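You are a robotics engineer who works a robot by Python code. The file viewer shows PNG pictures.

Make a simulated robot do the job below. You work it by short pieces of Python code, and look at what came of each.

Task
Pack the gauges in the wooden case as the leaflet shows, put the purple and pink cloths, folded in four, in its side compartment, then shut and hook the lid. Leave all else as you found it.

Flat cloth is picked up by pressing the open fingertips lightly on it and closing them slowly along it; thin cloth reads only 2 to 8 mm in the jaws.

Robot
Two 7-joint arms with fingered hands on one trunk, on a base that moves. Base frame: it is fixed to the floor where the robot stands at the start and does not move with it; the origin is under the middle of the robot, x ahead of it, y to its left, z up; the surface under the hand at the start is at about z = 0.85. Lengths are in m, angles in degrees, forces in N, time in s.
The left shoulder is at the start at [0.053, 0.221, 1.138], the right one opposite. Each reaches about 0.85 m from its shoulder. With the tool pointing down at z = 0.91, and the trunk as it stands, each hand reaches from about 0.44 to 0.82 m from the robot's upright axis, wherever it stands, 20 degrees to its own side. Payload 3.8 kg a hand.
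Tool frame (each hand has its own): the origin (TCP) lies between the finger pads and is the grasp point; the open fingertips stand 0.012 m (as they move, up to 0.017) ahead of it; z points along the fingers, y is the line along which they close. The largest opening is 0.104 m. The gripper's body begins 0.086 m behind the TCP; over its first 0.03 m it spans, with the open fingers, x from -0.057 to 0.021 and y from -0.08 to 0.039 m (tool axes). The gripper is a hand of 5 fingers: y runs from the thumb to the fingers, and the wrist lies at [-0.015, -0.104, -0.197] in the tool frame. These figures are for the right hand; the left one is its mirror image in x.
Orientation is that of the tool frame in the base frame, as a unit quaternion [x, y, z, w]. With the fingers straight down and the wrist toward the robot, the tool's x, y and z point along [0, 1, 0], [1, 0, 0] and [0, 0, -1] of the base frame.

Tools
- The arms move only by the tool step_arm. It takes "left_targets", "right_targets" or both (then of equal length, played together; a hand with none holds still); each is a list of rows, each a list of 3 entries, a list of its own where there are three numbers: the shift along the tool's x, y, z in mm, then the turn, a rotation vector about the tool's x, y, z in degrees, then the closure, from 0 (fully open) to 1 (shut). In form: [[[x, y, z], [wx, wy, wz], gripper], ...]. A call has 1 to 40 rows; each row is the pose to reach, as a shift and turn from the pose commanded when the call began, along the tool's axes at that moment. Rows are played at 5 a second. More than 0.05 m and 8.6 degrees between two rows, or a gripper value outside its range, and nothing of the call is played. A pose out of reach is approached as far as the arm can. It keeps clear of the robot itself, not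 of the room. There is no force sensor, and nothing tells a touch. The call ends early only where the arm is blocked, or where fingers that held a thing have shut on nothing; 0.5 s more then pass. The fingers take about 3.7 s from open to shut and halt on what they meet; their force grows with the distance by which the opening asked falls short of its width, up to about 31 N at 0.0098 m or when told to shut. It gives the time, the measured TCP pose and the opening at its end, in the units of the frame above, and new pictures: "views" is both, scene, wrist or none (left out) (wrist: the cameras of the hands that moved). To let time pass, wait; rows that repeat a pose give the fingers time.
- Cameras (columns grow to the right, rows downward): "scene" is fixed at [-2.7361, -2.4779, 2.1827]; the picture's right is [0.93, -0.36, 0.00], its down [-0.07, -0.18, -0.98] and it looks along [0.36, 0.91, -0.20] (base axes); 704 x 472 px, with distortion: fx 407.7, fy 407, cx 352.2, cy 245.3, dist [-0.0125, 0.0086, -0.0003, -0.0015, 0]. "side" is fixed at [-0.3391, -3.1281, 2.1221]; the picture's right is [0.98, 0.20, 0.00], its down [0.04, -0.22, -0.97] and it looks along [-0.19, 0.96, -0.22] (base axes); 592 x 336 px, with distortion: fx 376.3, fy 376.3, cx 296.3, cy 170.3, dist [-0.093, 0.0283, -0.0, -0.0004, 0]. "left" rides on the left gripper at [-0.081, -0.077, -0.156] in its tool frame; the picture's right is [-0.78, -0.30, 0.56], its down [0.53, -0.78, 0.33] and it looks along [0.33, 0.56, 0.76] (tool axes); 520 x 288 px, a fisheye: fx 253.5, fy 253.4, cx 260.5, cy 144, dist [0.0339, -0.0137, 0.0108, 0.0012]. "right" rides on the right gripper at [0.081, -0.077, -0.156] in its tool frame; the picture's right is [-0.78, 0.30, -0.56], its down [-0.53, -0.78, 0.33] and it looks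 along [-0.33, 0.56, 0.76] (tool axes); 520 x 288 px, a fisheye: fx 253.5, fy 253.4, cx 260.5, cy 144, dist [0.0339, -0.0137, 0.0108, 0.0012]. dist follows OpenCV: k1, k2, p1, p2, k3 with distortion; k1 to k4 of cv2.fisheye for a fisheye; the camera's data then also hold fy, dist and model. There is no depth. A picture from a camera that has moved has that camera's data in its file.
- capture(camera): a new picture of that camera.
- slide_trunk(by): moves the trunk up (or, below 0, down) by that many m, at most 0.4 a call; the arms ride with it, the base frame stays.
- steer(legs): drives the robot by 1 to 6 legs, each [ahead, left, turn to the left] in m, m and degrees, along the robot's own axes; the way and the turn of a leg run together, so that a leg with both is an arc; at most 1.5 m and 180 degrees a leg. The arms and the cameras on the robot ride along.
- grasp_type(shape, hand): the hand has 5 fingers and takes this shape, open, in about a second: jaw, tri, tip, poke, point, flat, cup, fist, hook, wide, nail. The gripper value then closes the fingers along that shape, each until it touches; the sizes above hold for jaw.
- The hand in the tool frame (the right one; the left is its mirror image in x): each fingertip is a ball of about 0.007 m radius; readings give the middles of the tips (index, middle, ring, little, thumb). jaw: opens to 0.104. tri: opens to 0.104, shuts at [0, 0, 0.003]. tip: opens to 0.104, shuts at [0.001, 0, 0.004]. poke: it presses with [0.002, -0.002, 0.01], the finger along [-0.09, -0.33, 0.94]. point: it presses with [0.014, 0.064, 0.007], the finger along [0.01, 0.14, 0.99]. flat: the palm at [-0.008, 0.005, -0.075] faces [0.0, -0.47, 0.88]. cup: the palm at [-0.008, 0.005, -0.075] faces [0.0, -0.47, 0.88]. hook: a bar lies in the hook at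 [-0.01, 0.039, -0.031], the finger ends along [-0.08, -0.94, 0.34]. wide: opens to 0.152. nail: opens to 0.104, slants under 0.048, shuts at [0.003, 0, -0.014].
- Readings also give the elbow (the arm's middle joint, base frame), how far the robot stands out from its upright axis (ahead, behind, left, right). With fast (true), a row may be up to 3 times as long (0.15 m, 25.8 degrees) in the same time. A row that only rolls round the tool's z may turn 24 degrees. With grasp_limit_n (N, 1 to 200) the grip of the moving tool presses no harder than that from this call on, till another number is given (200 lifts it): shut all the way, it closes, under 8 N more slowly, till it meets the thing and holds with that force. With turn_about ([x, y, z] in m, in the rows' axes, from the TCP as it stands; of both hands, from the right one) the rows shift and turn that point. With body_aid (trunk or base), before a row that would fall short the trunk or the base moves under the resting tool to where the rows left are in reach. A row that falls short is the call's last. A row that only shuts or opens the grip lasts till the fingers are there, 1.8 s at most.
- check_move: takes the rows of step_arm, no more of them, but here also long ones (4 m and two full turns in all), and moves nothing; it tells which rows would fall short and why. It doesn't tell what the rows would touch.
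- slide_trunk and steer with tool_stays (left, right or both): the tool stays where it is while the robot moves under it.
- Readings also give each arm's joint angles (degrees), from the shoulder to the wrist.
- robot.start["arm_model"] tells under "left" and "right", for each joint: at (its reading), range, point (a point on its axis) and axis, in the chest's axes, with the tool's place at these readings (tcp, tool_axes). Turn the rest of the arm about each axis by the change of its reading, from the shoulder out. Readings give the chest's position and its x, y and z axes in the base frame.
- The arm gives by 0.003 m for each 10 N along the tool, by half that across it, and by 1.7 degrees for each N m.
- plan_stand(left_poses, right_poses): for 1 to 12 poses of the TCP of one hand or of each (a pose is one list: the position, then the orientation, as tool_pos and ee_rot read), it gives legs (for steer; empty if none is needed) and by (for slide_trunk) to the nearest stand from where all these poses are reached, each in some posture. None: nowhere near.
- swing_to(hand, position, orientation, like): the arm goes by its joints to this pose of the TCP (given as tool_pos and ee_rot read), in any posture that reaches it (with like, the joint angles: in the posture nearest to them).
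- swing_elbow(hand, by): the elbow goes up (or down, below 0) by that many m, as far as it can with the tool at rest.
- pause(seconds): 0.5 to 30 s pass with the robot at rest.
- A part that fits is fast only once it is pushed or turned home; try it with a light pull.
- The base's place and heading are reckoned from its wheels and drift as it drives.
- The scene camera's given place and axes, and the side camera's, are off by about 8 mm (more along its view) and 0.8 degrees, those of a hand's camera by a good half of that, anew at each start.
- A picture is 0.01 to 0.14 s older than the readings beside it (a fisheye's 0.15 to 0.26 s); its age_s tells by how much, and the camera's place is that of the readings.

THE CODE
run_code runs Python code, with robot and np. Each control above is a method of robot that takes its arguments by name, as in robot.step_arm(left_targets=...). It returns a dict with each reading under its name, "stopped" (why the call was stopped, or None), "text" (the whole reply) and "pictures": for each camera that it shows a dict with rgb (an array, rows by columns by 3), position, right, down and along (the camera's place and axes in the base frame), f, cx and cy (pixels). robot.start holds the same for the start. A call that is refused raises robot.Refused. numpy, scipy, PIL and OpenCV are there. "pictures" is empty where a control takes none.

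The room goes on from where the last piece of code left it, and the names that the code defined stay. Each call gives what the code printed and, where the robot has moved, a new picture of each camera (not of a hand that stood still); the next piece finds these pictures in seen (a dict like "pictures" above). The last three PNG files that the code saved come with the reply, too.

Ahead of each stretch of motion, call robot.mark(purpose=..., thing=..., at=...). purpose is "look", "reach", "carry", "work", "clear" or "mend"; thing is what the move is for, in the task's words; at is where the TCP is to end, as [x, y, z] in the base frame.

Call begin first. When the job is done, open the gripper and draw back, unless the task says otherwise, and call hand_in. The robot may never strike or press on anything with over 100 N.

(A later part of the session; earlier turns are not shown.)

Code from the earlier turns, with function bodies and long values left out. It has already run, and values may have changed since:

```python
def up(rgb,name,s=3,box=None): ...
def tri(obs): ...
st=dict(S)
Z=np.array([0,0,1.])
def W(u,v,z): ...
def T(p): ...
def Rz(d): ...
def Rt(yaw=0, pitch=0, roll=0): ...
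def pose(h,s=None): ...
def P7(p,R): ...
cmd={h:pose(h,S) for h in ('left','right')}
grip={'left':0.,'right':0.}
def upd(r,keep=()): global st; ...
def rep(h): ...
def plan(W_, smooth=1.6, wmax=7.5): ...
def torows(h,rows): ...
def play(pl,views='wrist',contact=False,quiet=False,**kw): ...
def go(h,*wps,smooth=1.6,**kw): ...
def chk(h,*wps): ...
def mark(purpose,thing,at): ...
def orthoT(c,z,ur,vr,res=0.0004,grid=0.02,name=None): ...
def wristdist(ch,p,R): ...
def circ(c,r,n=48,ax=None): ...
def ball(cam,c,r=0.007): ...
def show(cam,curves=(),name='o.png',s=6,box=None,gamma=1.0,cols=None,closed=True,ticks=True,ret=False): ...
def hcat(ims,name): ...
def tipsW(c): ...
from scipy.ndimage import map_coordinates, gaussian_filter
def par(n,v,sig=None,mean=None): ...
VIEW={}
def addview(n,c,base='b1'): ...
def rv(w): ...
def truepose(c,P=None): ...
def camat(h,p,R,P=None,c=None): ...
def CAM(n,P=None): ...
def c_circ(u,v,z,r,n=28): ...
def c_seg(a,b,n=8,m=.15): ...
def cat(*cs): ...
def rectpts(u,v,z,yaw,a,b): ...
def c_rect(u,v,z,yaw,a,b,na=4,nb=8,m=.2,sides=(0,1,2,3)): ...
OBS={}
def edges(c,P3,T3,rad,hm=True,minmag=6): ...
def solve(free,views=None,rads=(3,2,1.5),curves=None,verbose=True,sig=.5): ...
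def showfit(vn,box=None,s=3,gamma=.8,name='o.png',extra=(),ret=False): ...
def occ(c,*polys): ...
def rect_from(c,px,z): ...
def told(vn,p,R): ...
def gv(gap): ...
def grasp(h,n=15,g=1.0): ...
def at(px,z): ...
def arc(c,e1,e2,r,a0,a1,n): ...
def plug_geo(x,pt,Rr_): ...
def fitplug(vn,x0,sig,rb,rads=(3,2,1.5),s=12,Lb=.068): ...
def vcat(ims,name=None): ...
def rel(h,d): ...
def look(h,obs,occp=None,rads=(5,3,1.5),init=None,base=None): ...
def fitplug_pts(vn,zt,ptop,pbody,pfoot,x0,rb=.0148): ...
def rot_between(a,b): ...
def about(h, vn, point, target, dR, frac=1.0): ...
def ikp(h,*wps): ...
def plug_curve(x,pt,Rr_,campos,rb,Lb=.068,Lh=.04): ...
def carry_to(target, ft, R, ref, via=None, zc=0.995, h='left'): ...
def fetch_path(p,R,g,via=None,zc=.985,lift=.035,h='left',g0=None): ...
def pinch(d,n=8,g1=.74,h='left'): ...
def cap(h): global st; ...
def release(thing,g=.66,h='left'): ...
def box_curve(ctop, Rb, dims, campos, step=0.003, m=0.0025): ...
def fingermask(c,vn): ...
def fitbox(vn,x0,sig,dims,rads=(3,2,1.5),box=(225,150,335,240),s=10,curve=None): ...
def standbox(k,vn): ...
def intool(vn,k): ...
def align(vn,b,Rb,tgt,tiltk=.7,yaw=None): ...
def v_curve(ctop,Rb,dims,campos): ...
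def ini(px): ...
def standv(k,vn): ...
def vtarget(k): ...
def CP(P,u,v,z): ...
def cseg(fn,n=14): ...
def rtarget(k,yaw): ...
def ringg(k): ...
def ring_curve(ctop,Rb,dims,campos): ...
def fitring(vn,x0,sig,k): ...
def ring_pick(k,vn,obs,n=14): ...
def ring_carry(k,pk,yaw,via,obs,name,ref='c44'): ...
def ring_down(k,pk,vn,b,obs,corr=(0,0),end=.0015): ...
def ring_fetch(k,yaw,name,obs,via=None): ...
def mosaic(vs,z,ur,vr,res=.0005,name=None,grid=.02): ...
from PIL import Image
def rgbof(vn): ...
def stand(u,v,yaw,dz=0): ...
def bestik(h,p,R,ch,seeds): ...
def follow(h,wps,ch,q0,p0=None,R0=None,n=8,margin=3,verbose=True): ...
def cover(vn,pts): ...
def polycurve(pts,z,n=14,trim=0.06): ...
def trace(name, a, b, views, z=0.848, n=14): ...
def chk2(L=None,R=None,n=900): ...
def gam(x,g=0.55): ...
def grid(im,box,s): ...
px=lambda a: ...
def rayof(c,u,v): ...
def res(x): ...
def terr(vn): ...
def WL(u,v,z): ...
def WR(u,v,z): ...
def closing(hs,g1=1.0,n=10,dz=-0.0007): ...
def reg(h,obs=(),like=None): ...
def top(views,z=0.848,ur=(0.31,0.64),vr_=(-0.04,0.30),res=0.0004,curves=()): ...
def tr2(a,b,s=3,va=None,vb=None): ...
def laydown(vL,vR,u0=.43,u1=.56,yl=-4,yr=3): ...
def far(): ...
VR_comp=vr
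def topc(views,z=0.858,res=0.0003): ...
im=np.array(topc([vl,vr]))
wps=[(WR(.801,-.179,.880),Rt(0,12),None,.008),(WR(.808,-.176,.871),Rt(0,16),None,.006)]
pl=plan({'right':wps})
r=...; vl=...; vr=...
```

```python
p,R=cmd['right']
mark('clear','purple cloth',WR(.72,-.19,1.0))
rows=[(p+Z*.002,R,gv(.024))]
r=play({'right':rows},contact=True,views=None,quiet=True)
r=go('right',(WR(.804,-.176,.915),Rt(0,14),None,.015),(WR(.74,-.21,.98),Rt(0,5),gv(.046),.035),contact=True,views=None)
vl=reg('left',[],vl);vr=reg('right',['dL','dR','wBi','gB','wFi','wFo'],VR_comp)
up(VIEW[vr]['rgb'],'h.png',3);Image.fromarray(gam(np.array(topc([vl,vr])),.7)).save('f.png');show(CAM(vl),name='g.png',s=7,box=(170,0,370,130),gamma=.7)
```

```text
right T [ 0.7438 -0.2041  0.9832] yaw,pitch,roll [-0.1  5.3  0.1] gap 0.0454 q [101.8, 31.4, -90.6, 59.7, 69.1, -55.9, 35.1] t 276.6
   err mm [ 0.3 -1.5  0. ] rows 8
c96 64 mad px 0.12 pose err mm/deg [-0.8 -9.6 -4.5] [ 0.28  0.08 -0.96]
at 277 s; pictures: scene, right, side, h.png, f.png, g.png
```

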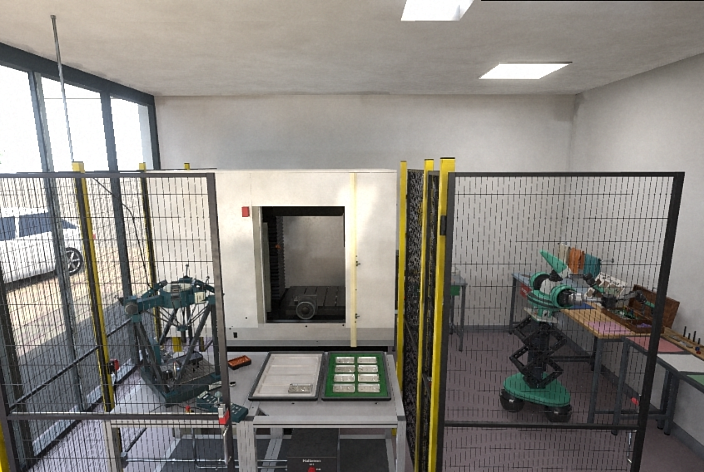

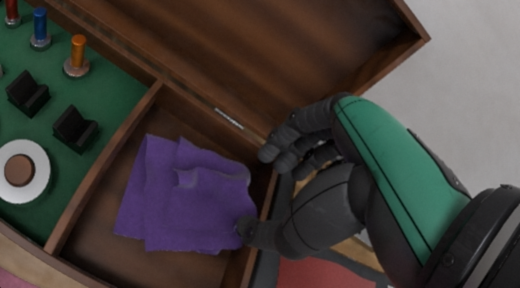

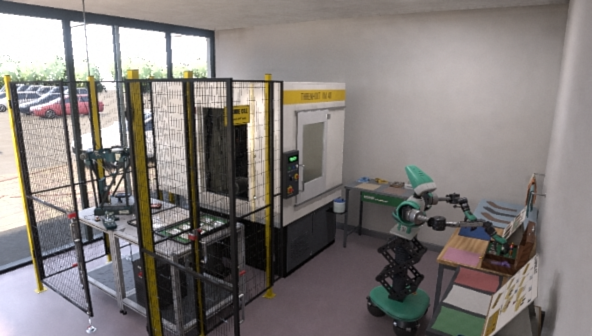

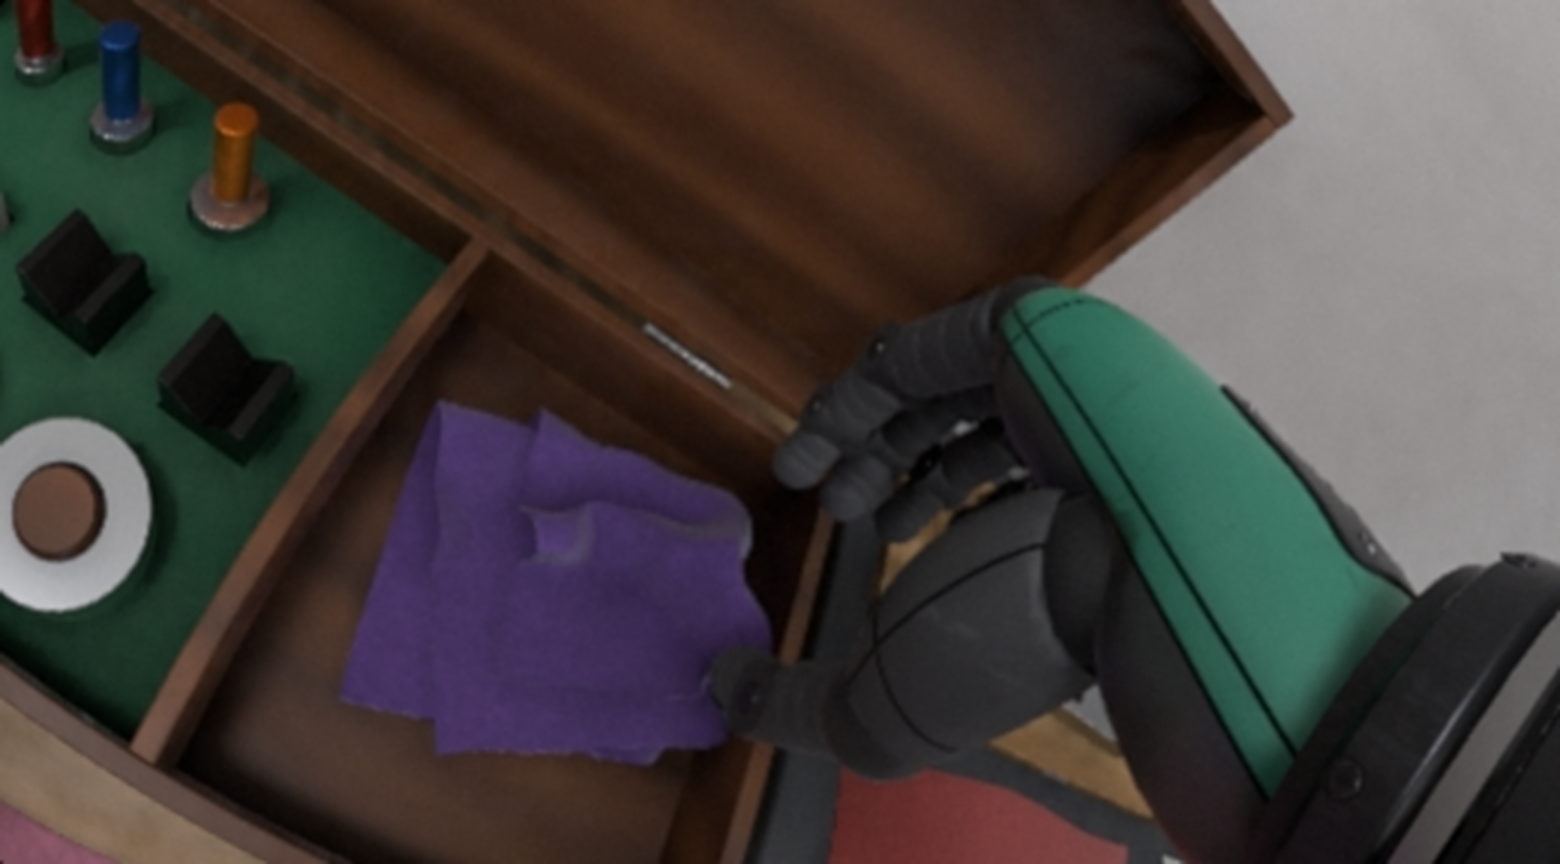

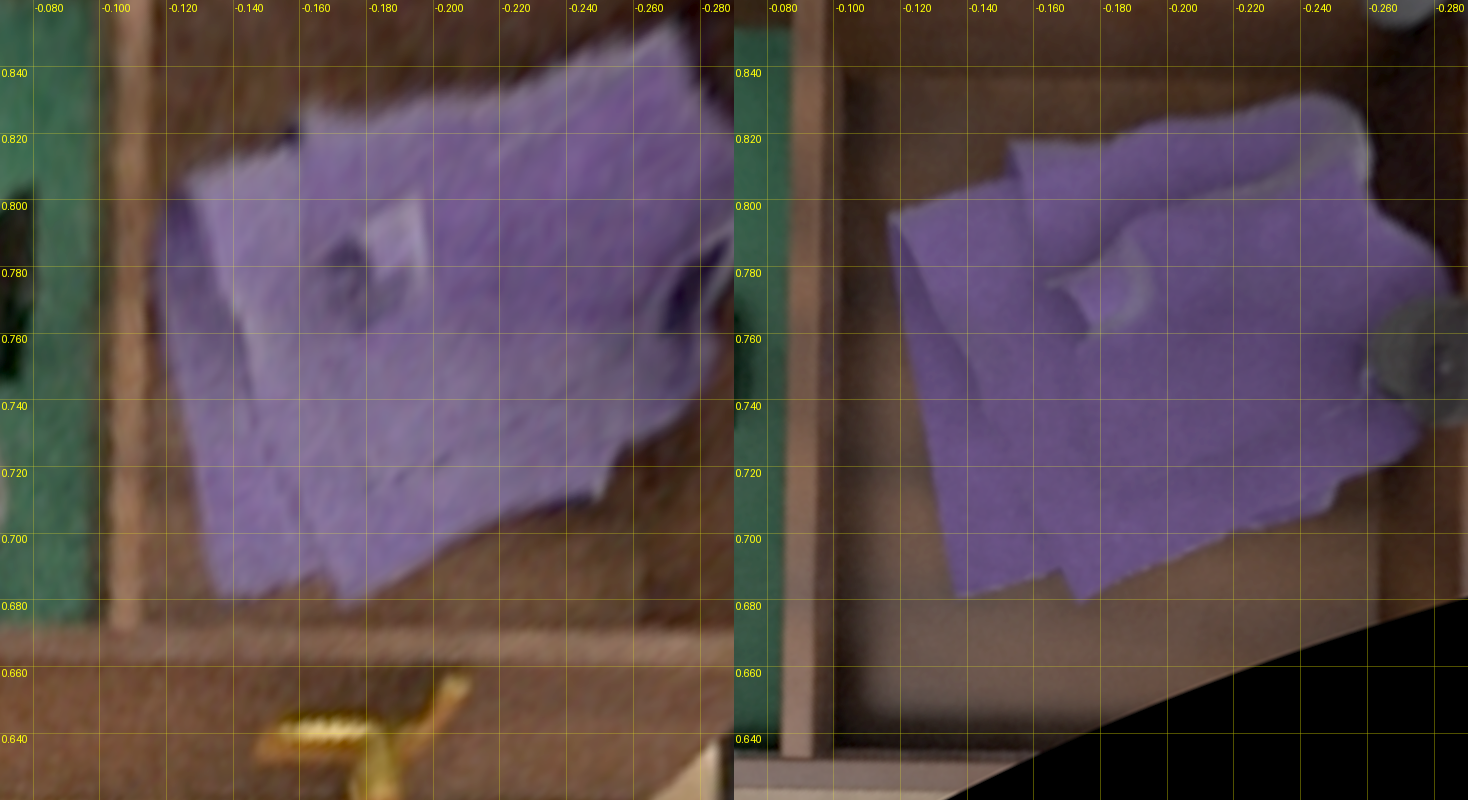

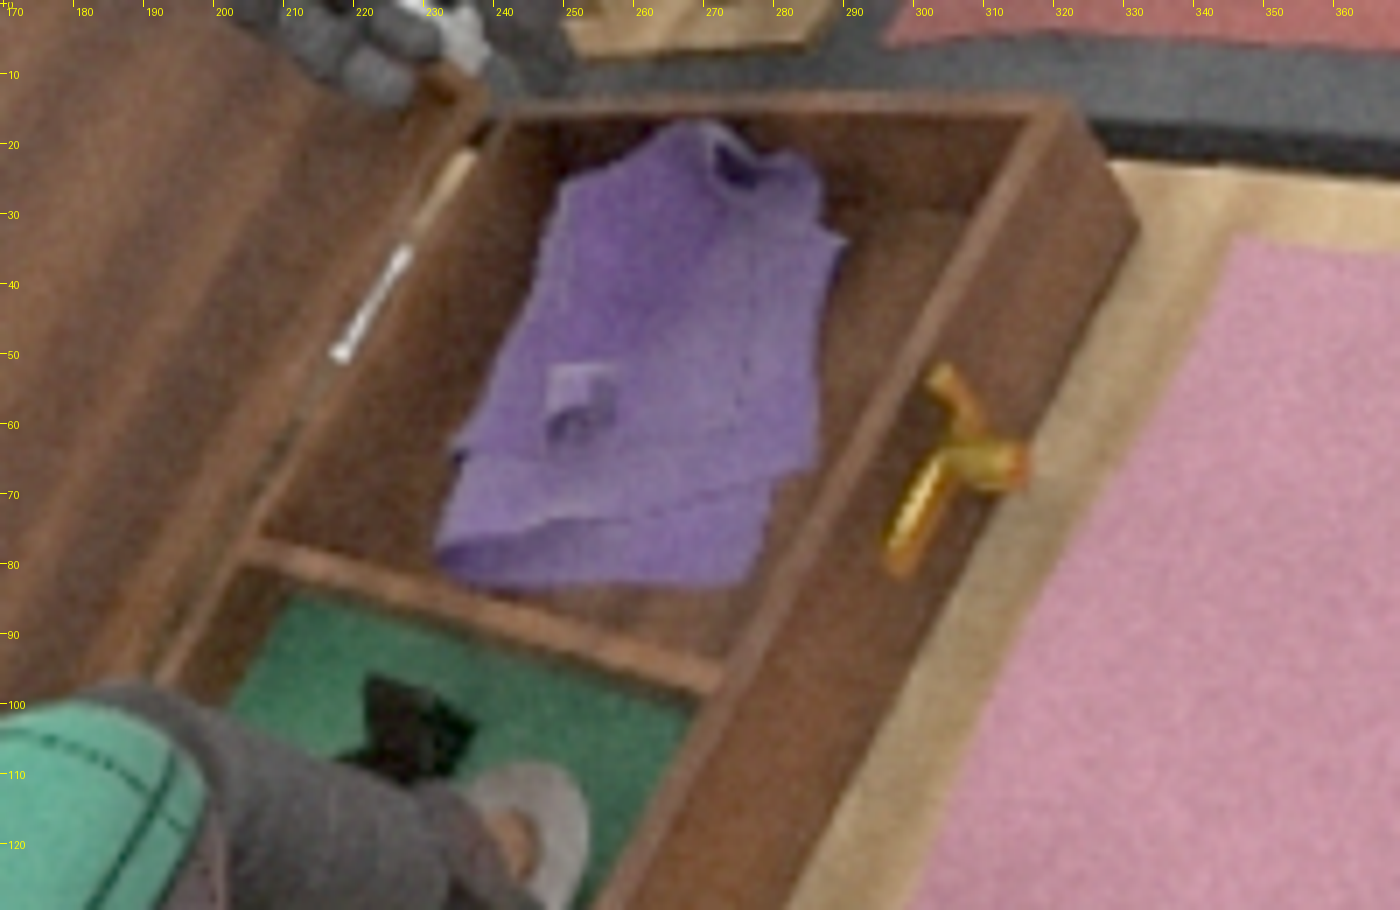

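```python
im=np.array(top([vr],z=0.855,ur=(.65,.85),vr_=(-.29,-.09),res=0.0002)).astype(float)
lo=np.percentile(im,1);im2=np.clip((im-lo)/(np.percentile(im,99.5)-lo),0,1)
Image.fromarray((255*im2**.8).astype(np.uint8)).save('f.png')
g=VIEW[vr]['rgb'].astype(float).sum(2);g=gaussian_filter(g,.6);hp=g-gaussian_filter(g,4)
I=np.clip(128+hp[120:270,100:280]*9,0,255).astype(np.uint8);Image.fromarray(I).resize((1080,900),Image.BICUBIC).save('g.png')
for nm,a,b in (('L2',(752,582),(343,697)),('L3',(815,470),(437,753)),('low right',(848,240),(655,763)),('hinge L',(437,547),(441,402)),('hinge top',(450,443),(543,409))):
    o=tri([(CAM(vl),170+a[0]/7-.5,a[1]/7-.5),(CAM(vr),b[0]/3-.5,b[1]/3-.5)]);print(nm,T(o[0]).round(4),o[1])
```

```text
L2 [ 0.6824 -0.1378  0.8537] [array([-0.1,  0.1]), array([0.1, 0.2])]
L3 [ 0.6799 -0.1735  0.8557] [array([ 0. , -0.1]), array([-0.1, -0.1])]
low right [ 0.7081 -0.2481  0.8606] [array([-0., -0.]), array([ 0., -0.])]
hinge L [ 0.7863 -0.1189  0.8729] [array([-0.5,  0.3]), array([0.5, 1. ])]
hinge top [ 0.8065 -0.153   0.874 ] [array([-0.6,  0.4]), array([0.6, 1.1])]
at 277 s; pictures: f.png, g.png
```

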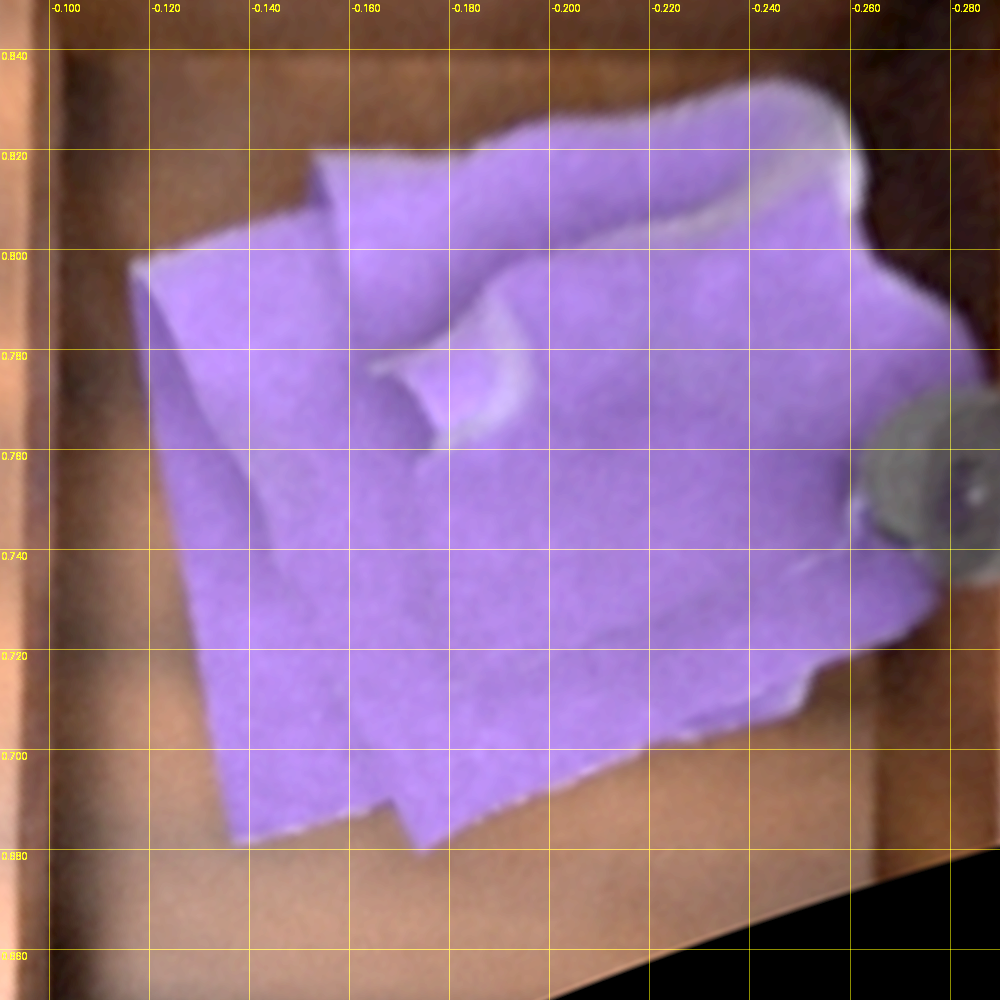

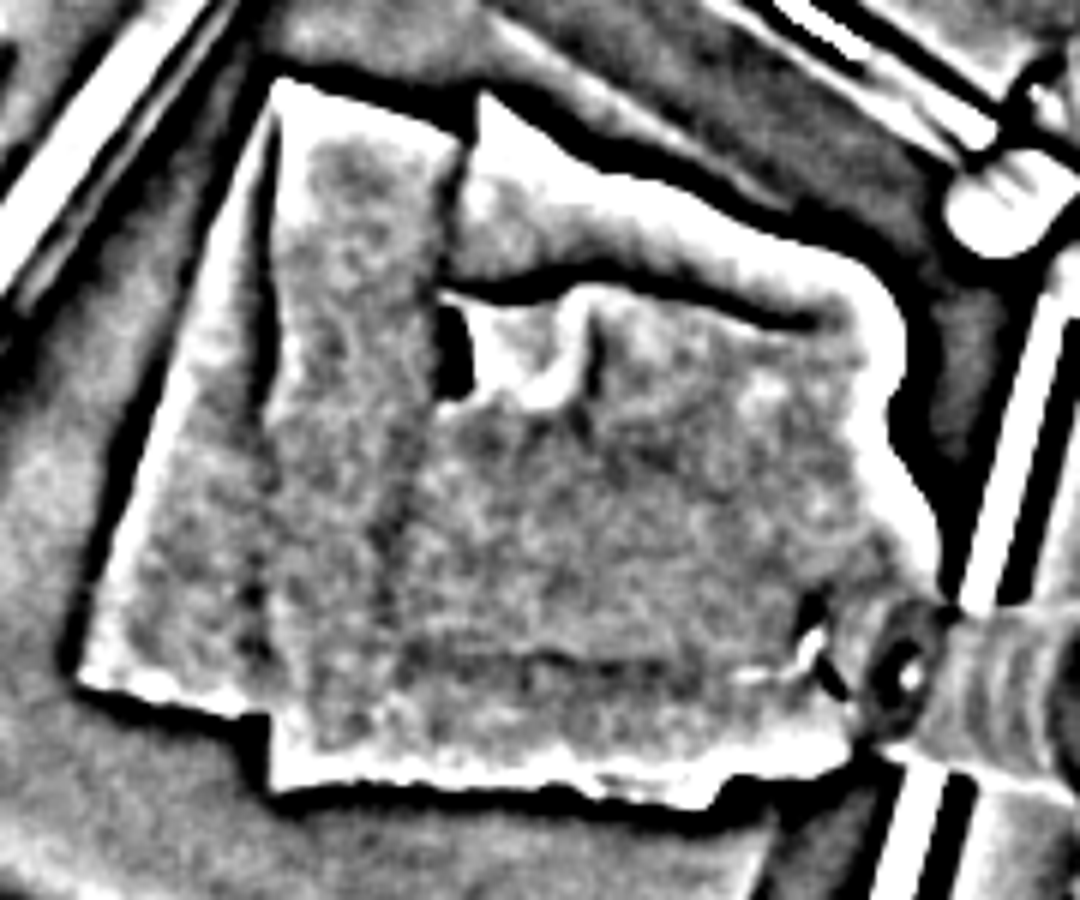

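```python
def twopt(th,ix,z,pitch,h='right'):
    th=np.array(th);ix=np.array(ix);d=ix-th;L=np.linalg.norm(d);yaw=np.degrees(np.arctan2(d[1],d[0]));c=(th+ix)/2+d/L*0.0005
    return (WR(c[0],c[1],z),Rt(yaw+0.95,pitch),gv(L-0.0165))
ER=np.array([-0.002,-0.0075,-0.004])
TH0=(0.6865,-0.1775);IX=(0.716,-0.139)
mark('mend','purple cloth',twopt(TH0,IX,.864,.9)[0])
upd(robot.grasp_type(shape='tip',hand='right'));grip['right']=0
w=twopt(TH0,IX,.882,.9)
wps=[(w[0]+Z*.05,w[1],w[2],.03),(w[0],w[1],w[2],.02)]
ikp('right',*wps)
r=go('right',*wps,contact=True,views=None);print(st['right_fingertips'])
vl=reg('left',[],vl);vr=reg('right',['dL','dR','wBi','gB','wFi','wFo'],vr);print(terr(vr).round(4))
def tipsW(vn):
    p,R=truepose(VIEW[vn]);return np.array([T(p+R@np.array(t)) for t in VIEW[vn]['tips']])
tp=tipsW(vr);print(tp[[0,4]].round(4))
def drop(vn,z,idx=(0,4)): return [np.array([W(tp[i][0]+.003*np.cos(a),tp[i][1]+.003*np.sin(a),z) for a in np.linspace(0,6.3,12)]) for i in idx]
show(CAM(vr),drop(vr,.854),name='h.png',s=3,gamma=.75);show(CAM(vl),drop(vr,.854),name='g.png',s=7,box=(170,0,370,130),gamma=.7)
```

```text
rows 12 worst 0.0 q [ 88.  24. -76.  42. 101. -59. -44.]
right T [ 0.7034 -0.1501  0.8859] yaw,pitch,roll [53.8  1.1  0.1] gap 0.0335 q [88.1, 24.0, -77.8, 41.8, 103.4, -58.8, -44.3] t 280.6
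   err mm [-0.1  0.3 -0.1] rows 12
[[-0.0003, 0.025, 0.0041], [-0.0094, -0.0044, -0.0468], [-0.0248, -0.0067, -0.0547], [-0.0364, -0.0074, -0.062], [-0.0005, -0.0255, 0.0024]]
c98 52 mad px 0.21 pose err mm/deg [-1.  -9.5 -4.4] [ 0.26  0.21 -0.98]
[-0.0024 -0.0087 -0.0044]
[[ 0.7164 -0.1389  0.8779]
 [ 0.6861 -0.1793  0.8786]]
at 281 s; pictures: scene, right, side, h.png, g.png
```

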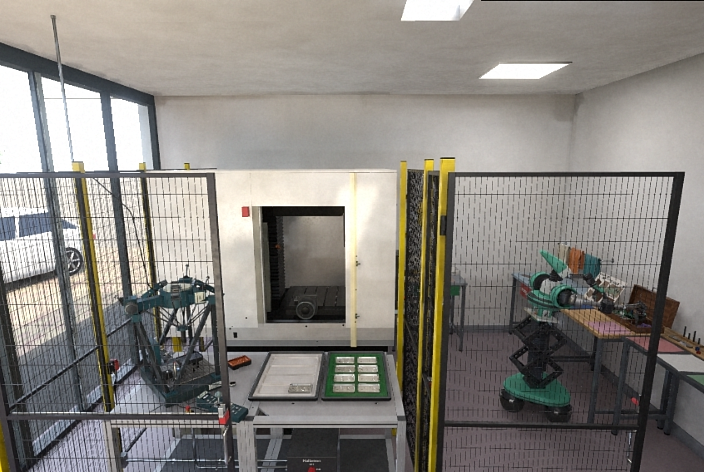

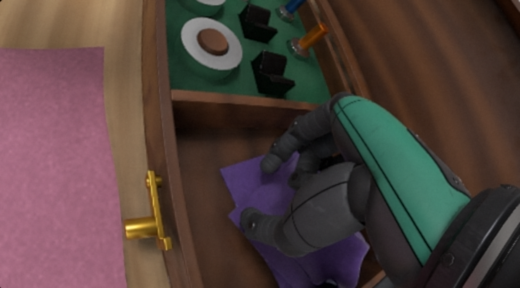

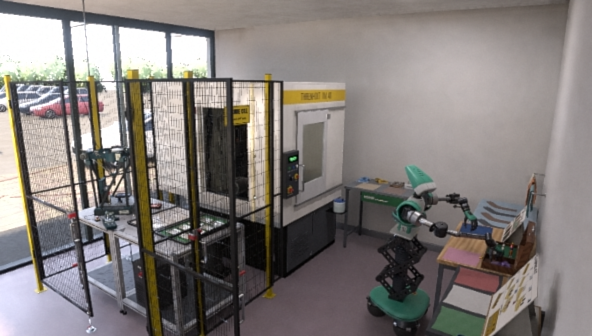

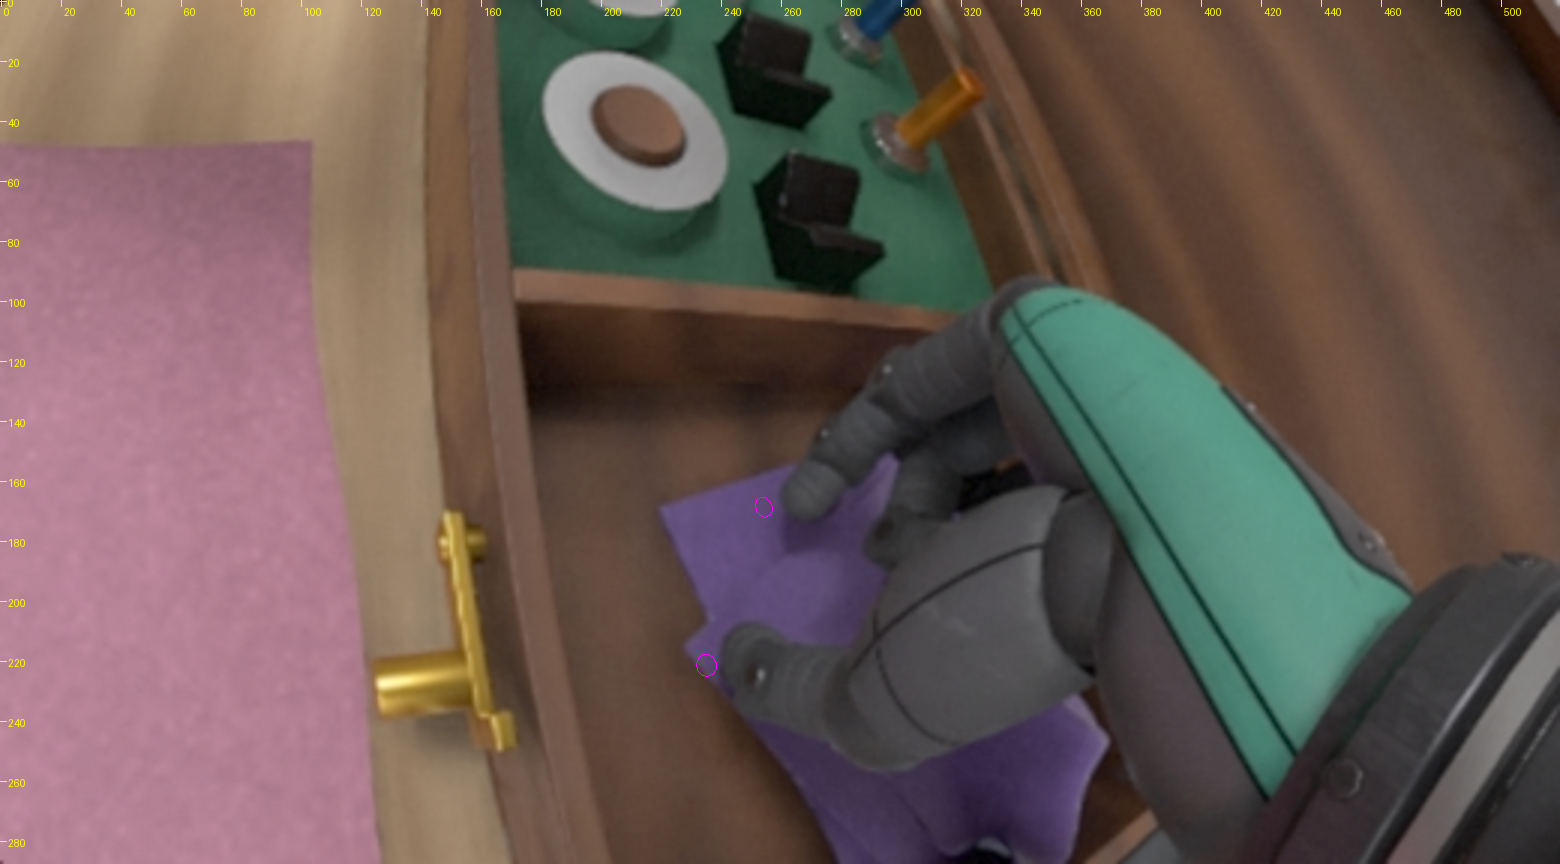

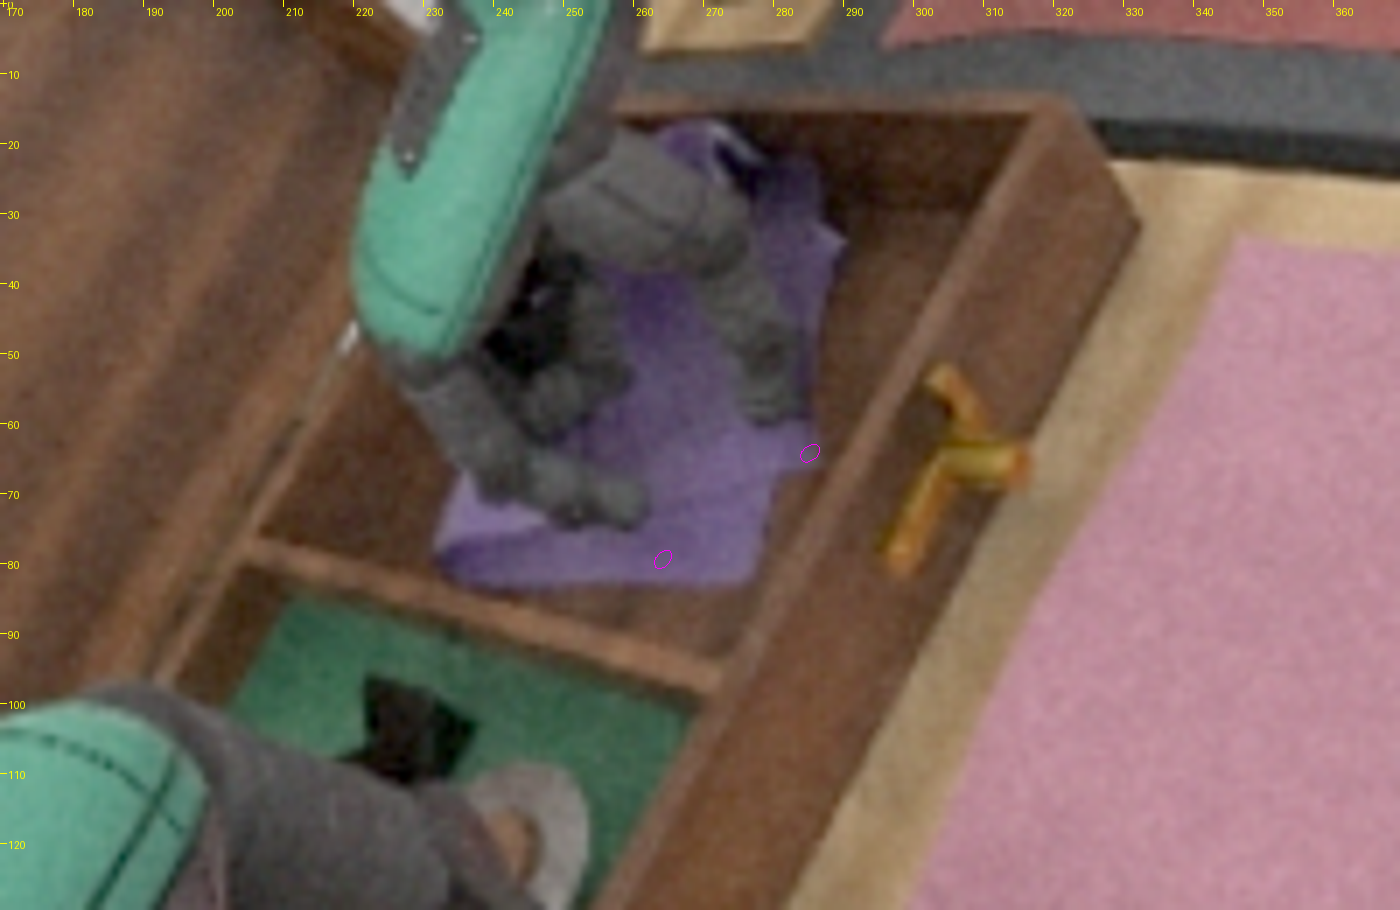

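```python
VHOOK1=vr
ER=np.array([-0.0024,-0.0087,-0.0044])
TH0=np.array((0.6878,-0.1768));TH1=np.array((0.6795,-0.1455));IX=(0.7165,-0.1385);zc=.8617
w=twopt(TH0,IX,zc,.95)
r=go('right',(w[0],w[1],None,.008),contact=True,views=None)
e=(pose('right')[0]-cmd['right'][0])[2];print('give',e)
if 0.0012<e<0.005:
    rows=[twopt(TH0+(TH1-TH0)*t,IX,zc,.95+.2*t) for t in np.linspace(0,1,11)[1:]]
    r=play({'right':rows},contact=True,views=None);print(st['right_fingertips'])
vl=reg('left',[],vl);vr=reg('right',['dL','dR','wBi','gB','wFi','wFo'],vr)
show(CAM(vr),name='h.png',s=3,gamma=.75);show(CAM(vl),name='g.png',s=7,box=(170,0,370,130),gamma=.7)
```

```text
right T [ 0.7041 -0.1489  0.8717] yaw,pitch,roll [54.1  1.1 -0.1] gap 0.0319 q [86.8, 22.3, -77.0, 38.9, 103.5, -58.3, -46.8] t 282.1
   err mm [-0.7 -0.3  5.6] rows 5
give 0.005600000000000049
c100 50 mad px 0.15 pose err mm/deg [ -1.5 -10.   -5.1] [ 0.29  0.29 -0.95]
at 282 s; pictures: scene, right, side, h.png, g.png
```

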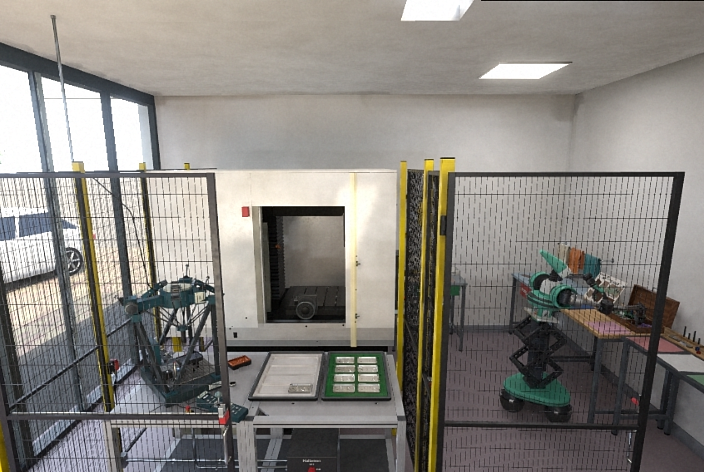

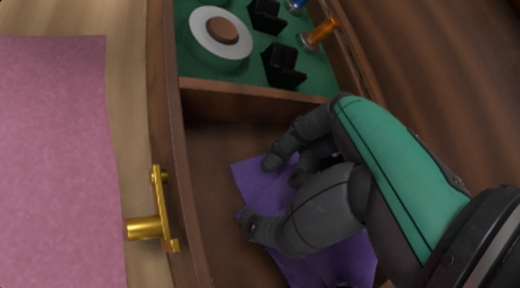

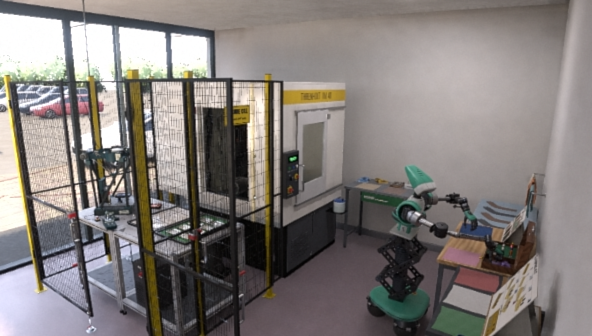

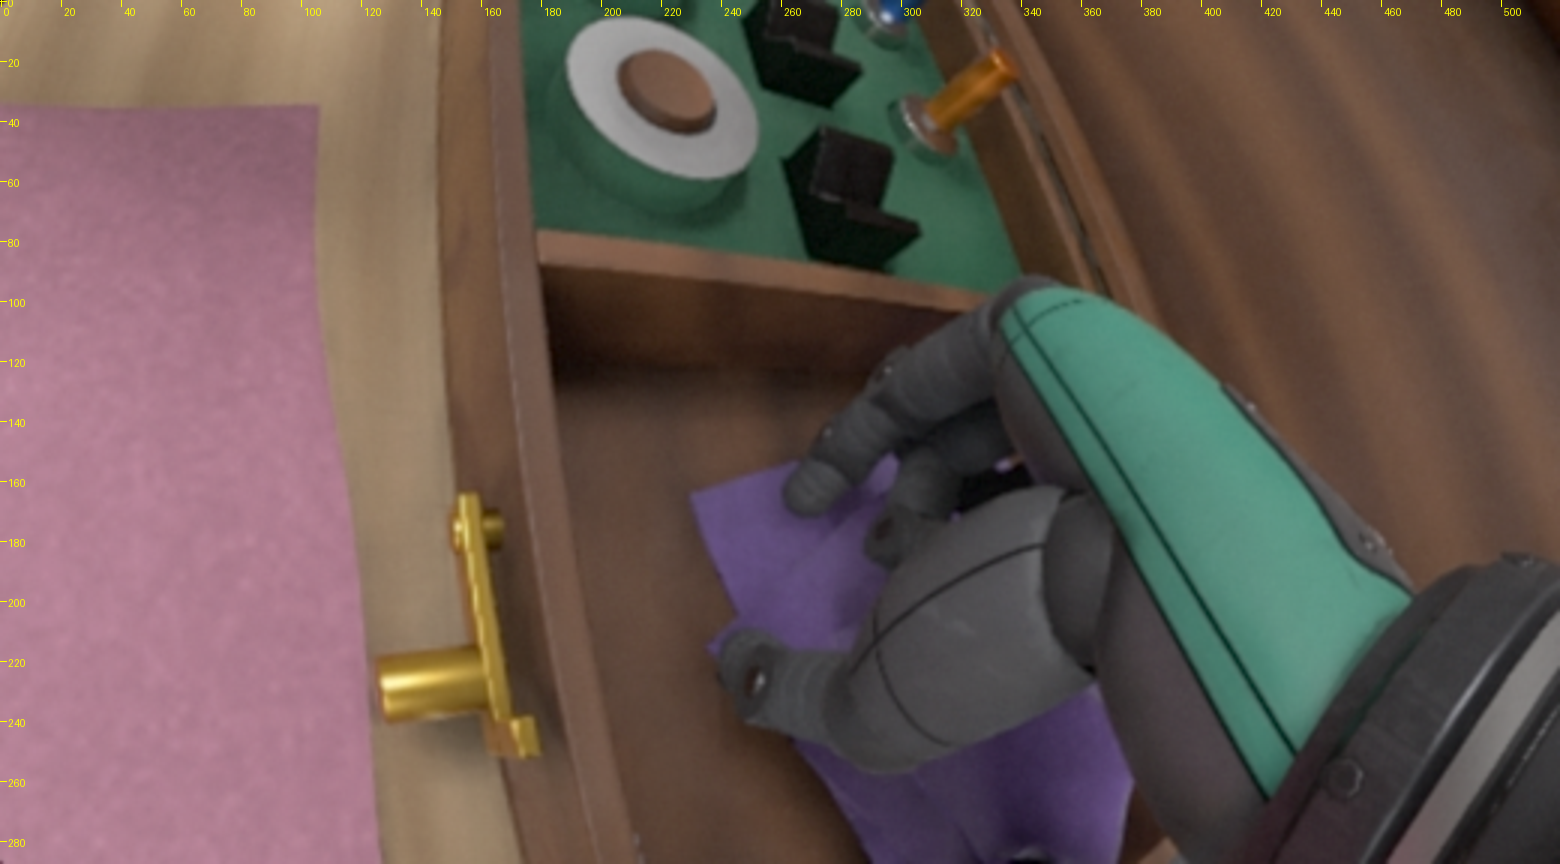

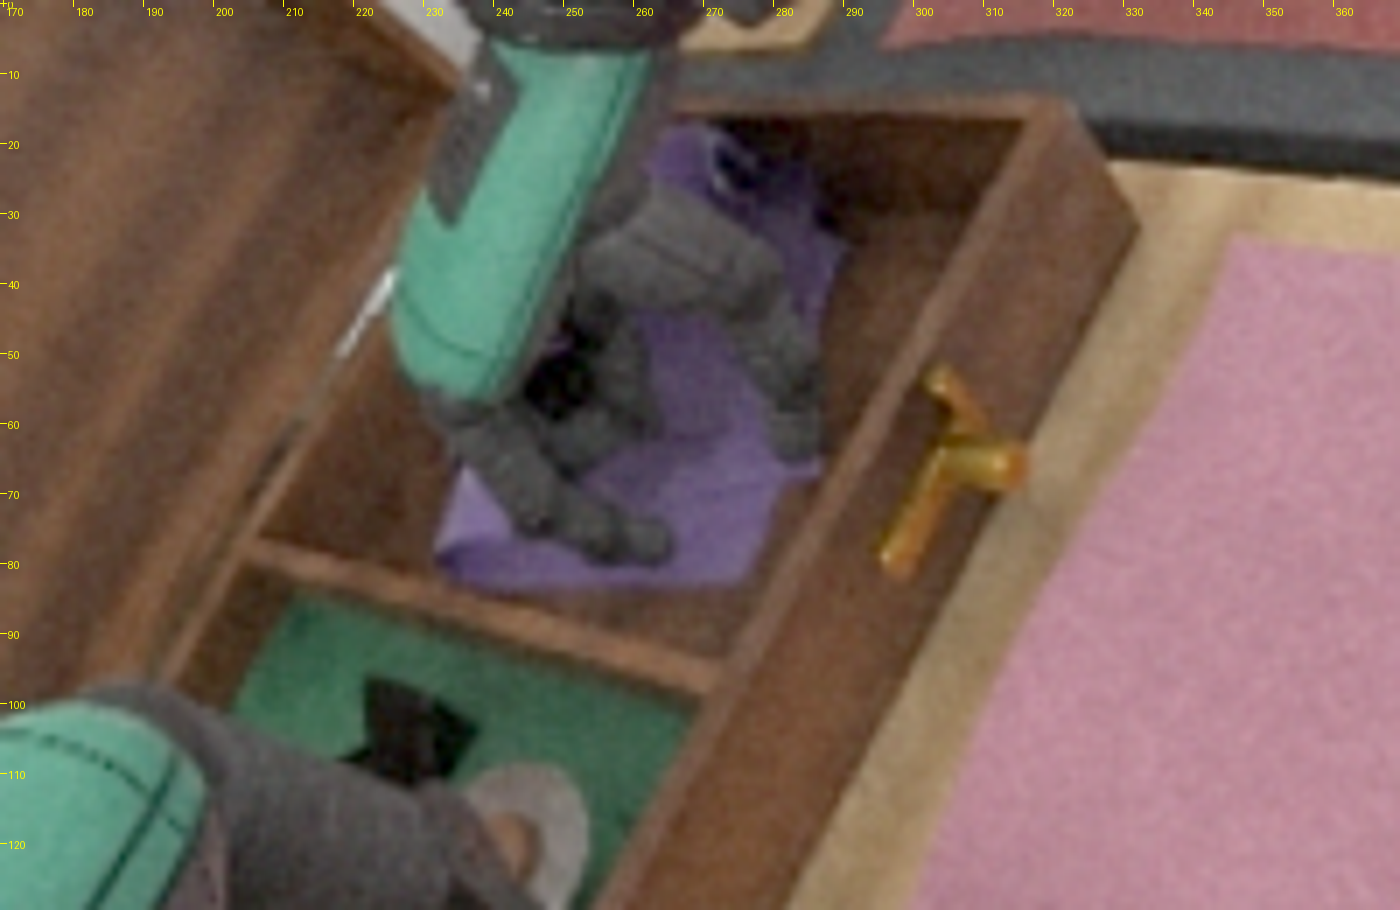

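```python
zc=.8645
rows=[twopt(TH0,IX,zc,.95)]+[twopt(TH0+(TH1-TH0)*t,IX,zc,.95+.2*t) for t in np.linspace(0,1,11)[1:]]
r=play({'right':rows},contact=True,views=None);print(st['right_fingertips'])
vl=reg('left',[],vl);vr=reg('right',['dL','dR','wBi','gB','wFi','wFo'],vr)
show(CAM(vr),name='h.png',s=3,gamma=.75);show(CAM(vl),name='g.png',s=7,box=(170,0,370,130),gamma=.7)
```

```text
right T [ 0.7004 -0.1333  0.8712] yaw,pitch,roll [11.9  1.3  0.3] gap 0.023 q [94.0, 30.2, -95.8, 66.9, 69.0, -47.3, 34.7] t 284.7
   err mm [-0.5 -0.1  2.3] rows 11
[[-0.0006, 0.0188, 0.0039], [-0.0081, -0.0027, -0.0471], [-0.0248, -0.0067, -0.0547], [-0.0373, -0.0089, -0.0621], [0.0003, -0.0191, 0.0034]]
c102 55 mad px 0.24 pose err mm/deg [ -1.  -10.2  -4.2] [ 0.37  0.23 -0.89]
at 285 s; pictures: scene, right, side, h.png, g.png
```

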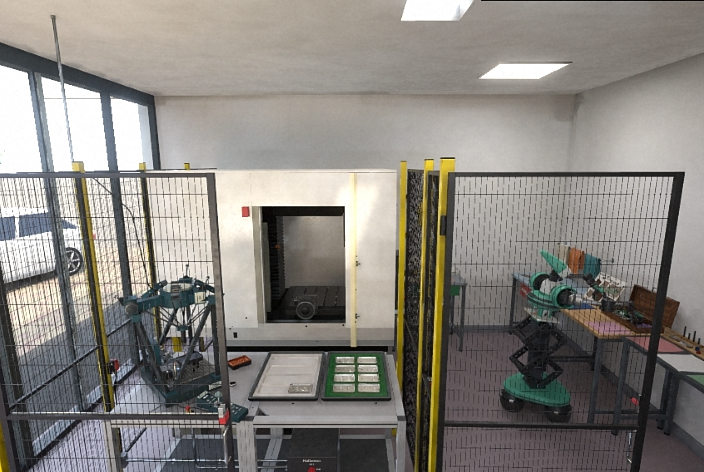

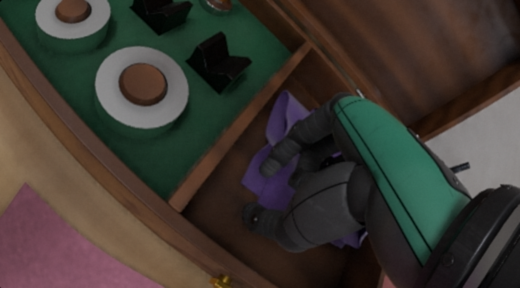

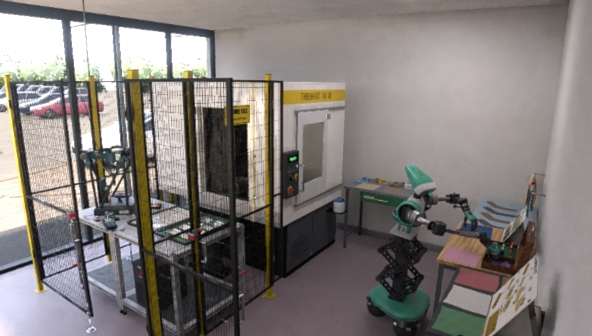

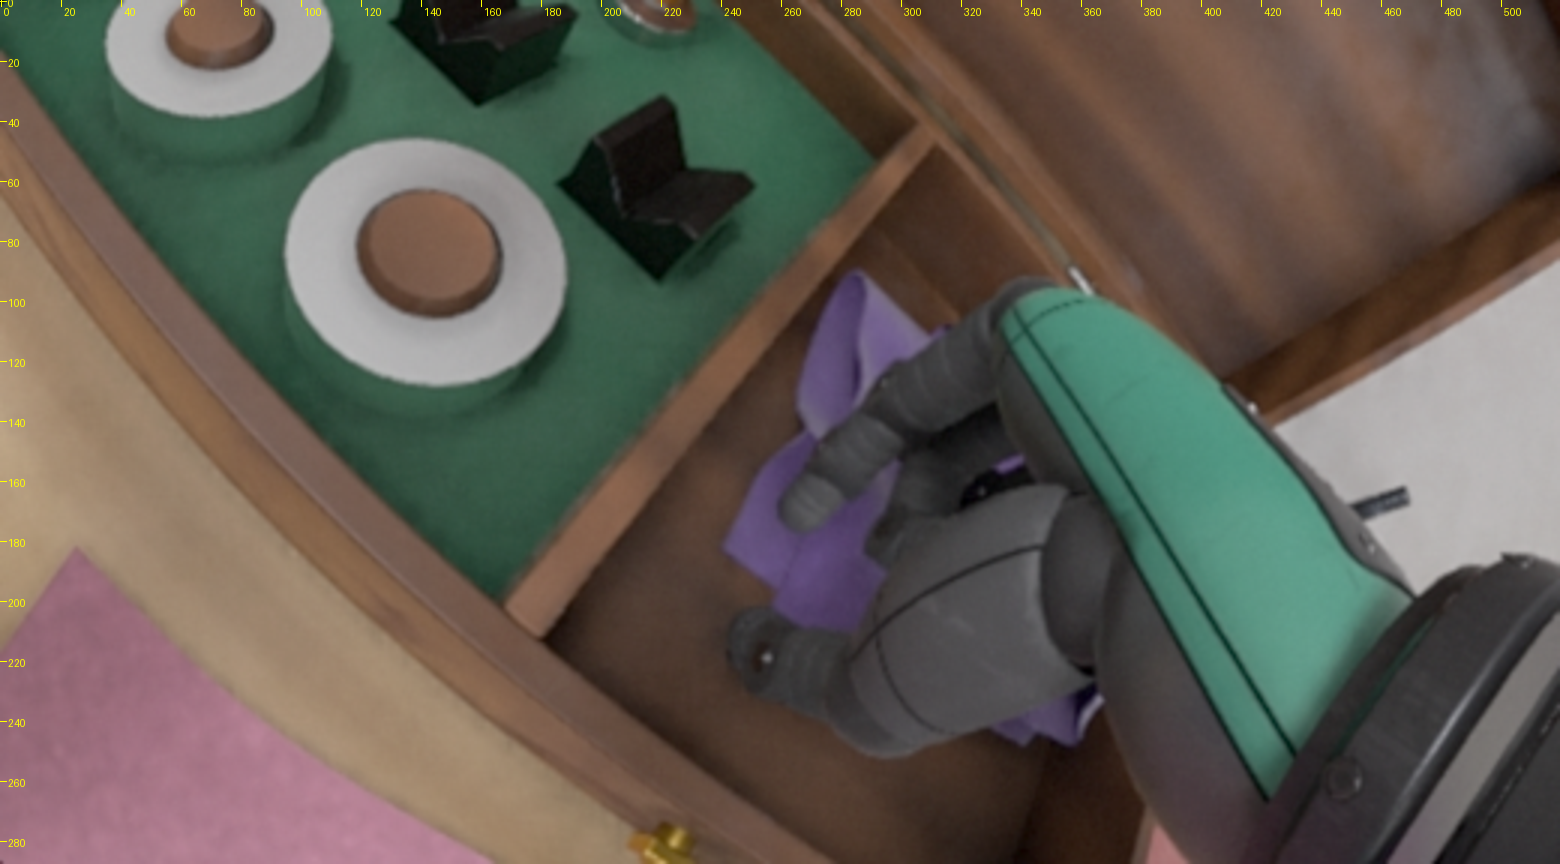

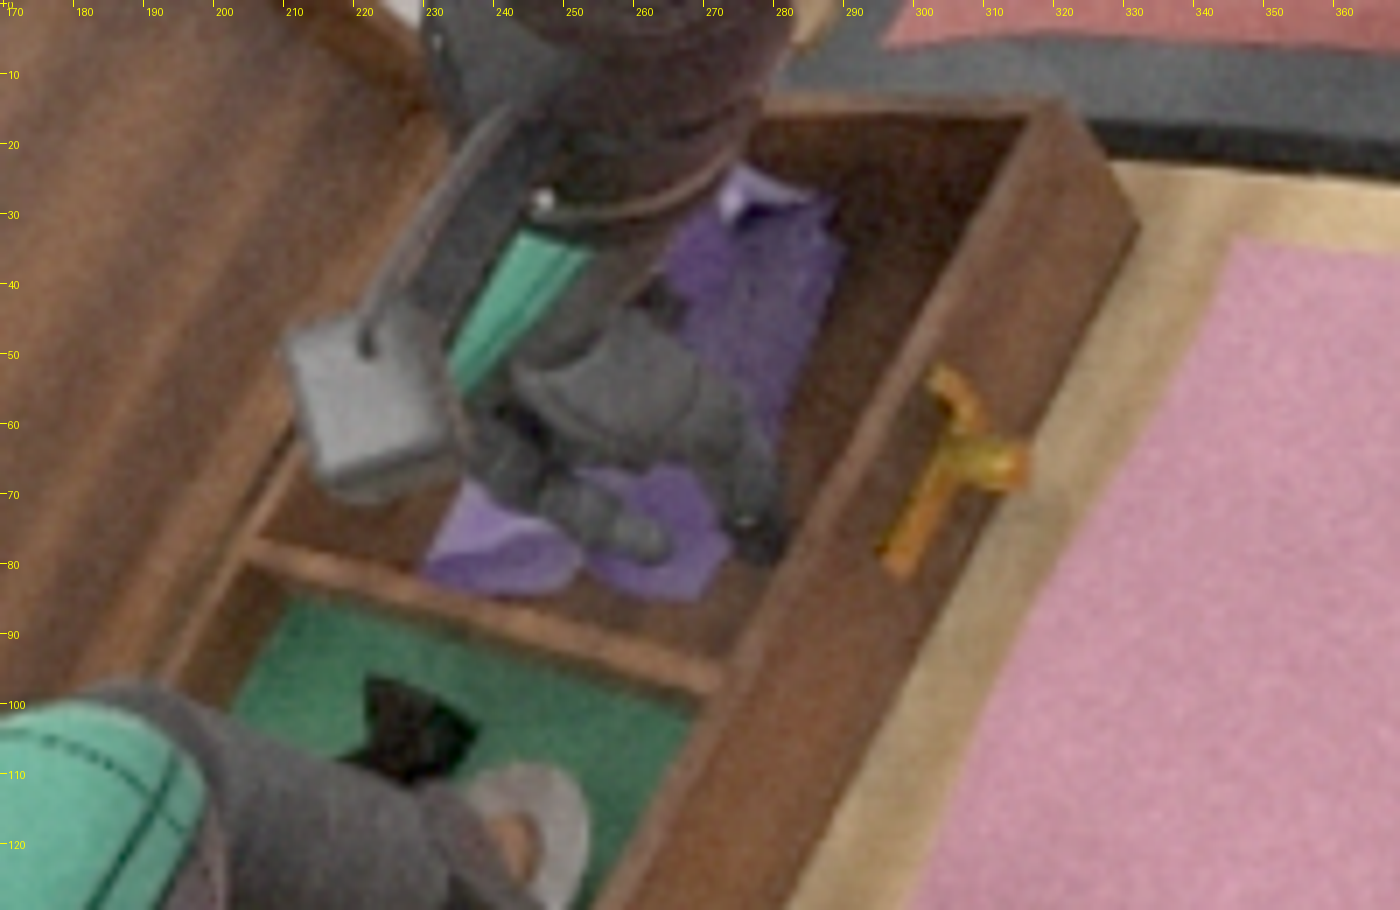

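```python
p,R=cmd['right']
mark('clear','purple cloth',WR(.68,-.235,.975))
r=go('right',(p+Z*.045,None,None,.018),(WR(.68,-.235,.975),Rt(8,0),gv(.05),.035),contact=True,views=None)
vl=reg('left',[],vl);vr=reg('right',['dL','dR','wBi','gB','wFi','wFo','piF','piL'],vr);print(terr(vr).round(4))
im=np.array(top([vr],z=0.857,ur=(.65,.85),vr_=(-.29,-.09),res=0.0002)).astype(float)
lo=np.percentile(im,1);im2=np.clip((im-lo)/(np.percentile(im,99.5)-lo),0,1)
Image.fromarray((255*im2**.8).astype(np.uint8)).save('f.png')
show(CAM(vr),name='h.png',s=3,gamma=.75);show(CAM(vl),name='g.png',s=7,box=(170,0,370,130),gamma=.7)
```

```text
right T [ 0.6826 -0.2261  0.9798] yaw,pitch,roll [ 8.2 -0.   0.2] gap 0.0504 q [103.0, 43.5, -90.9, 74.8, 76.7, -59.3, 27.1] t 286.8
   err mm [0.2 0.2 0.4] rows 8
c104 82 mad px 0.17 pose err mm/deg [-0.8 -6.3 -5.7] [ 0.48  0.17 -0.78]
[-0.0021 -0.0055 -0.0057]
at 287 s; pictures: scene, right, side, f.png, h.png, g.png
```

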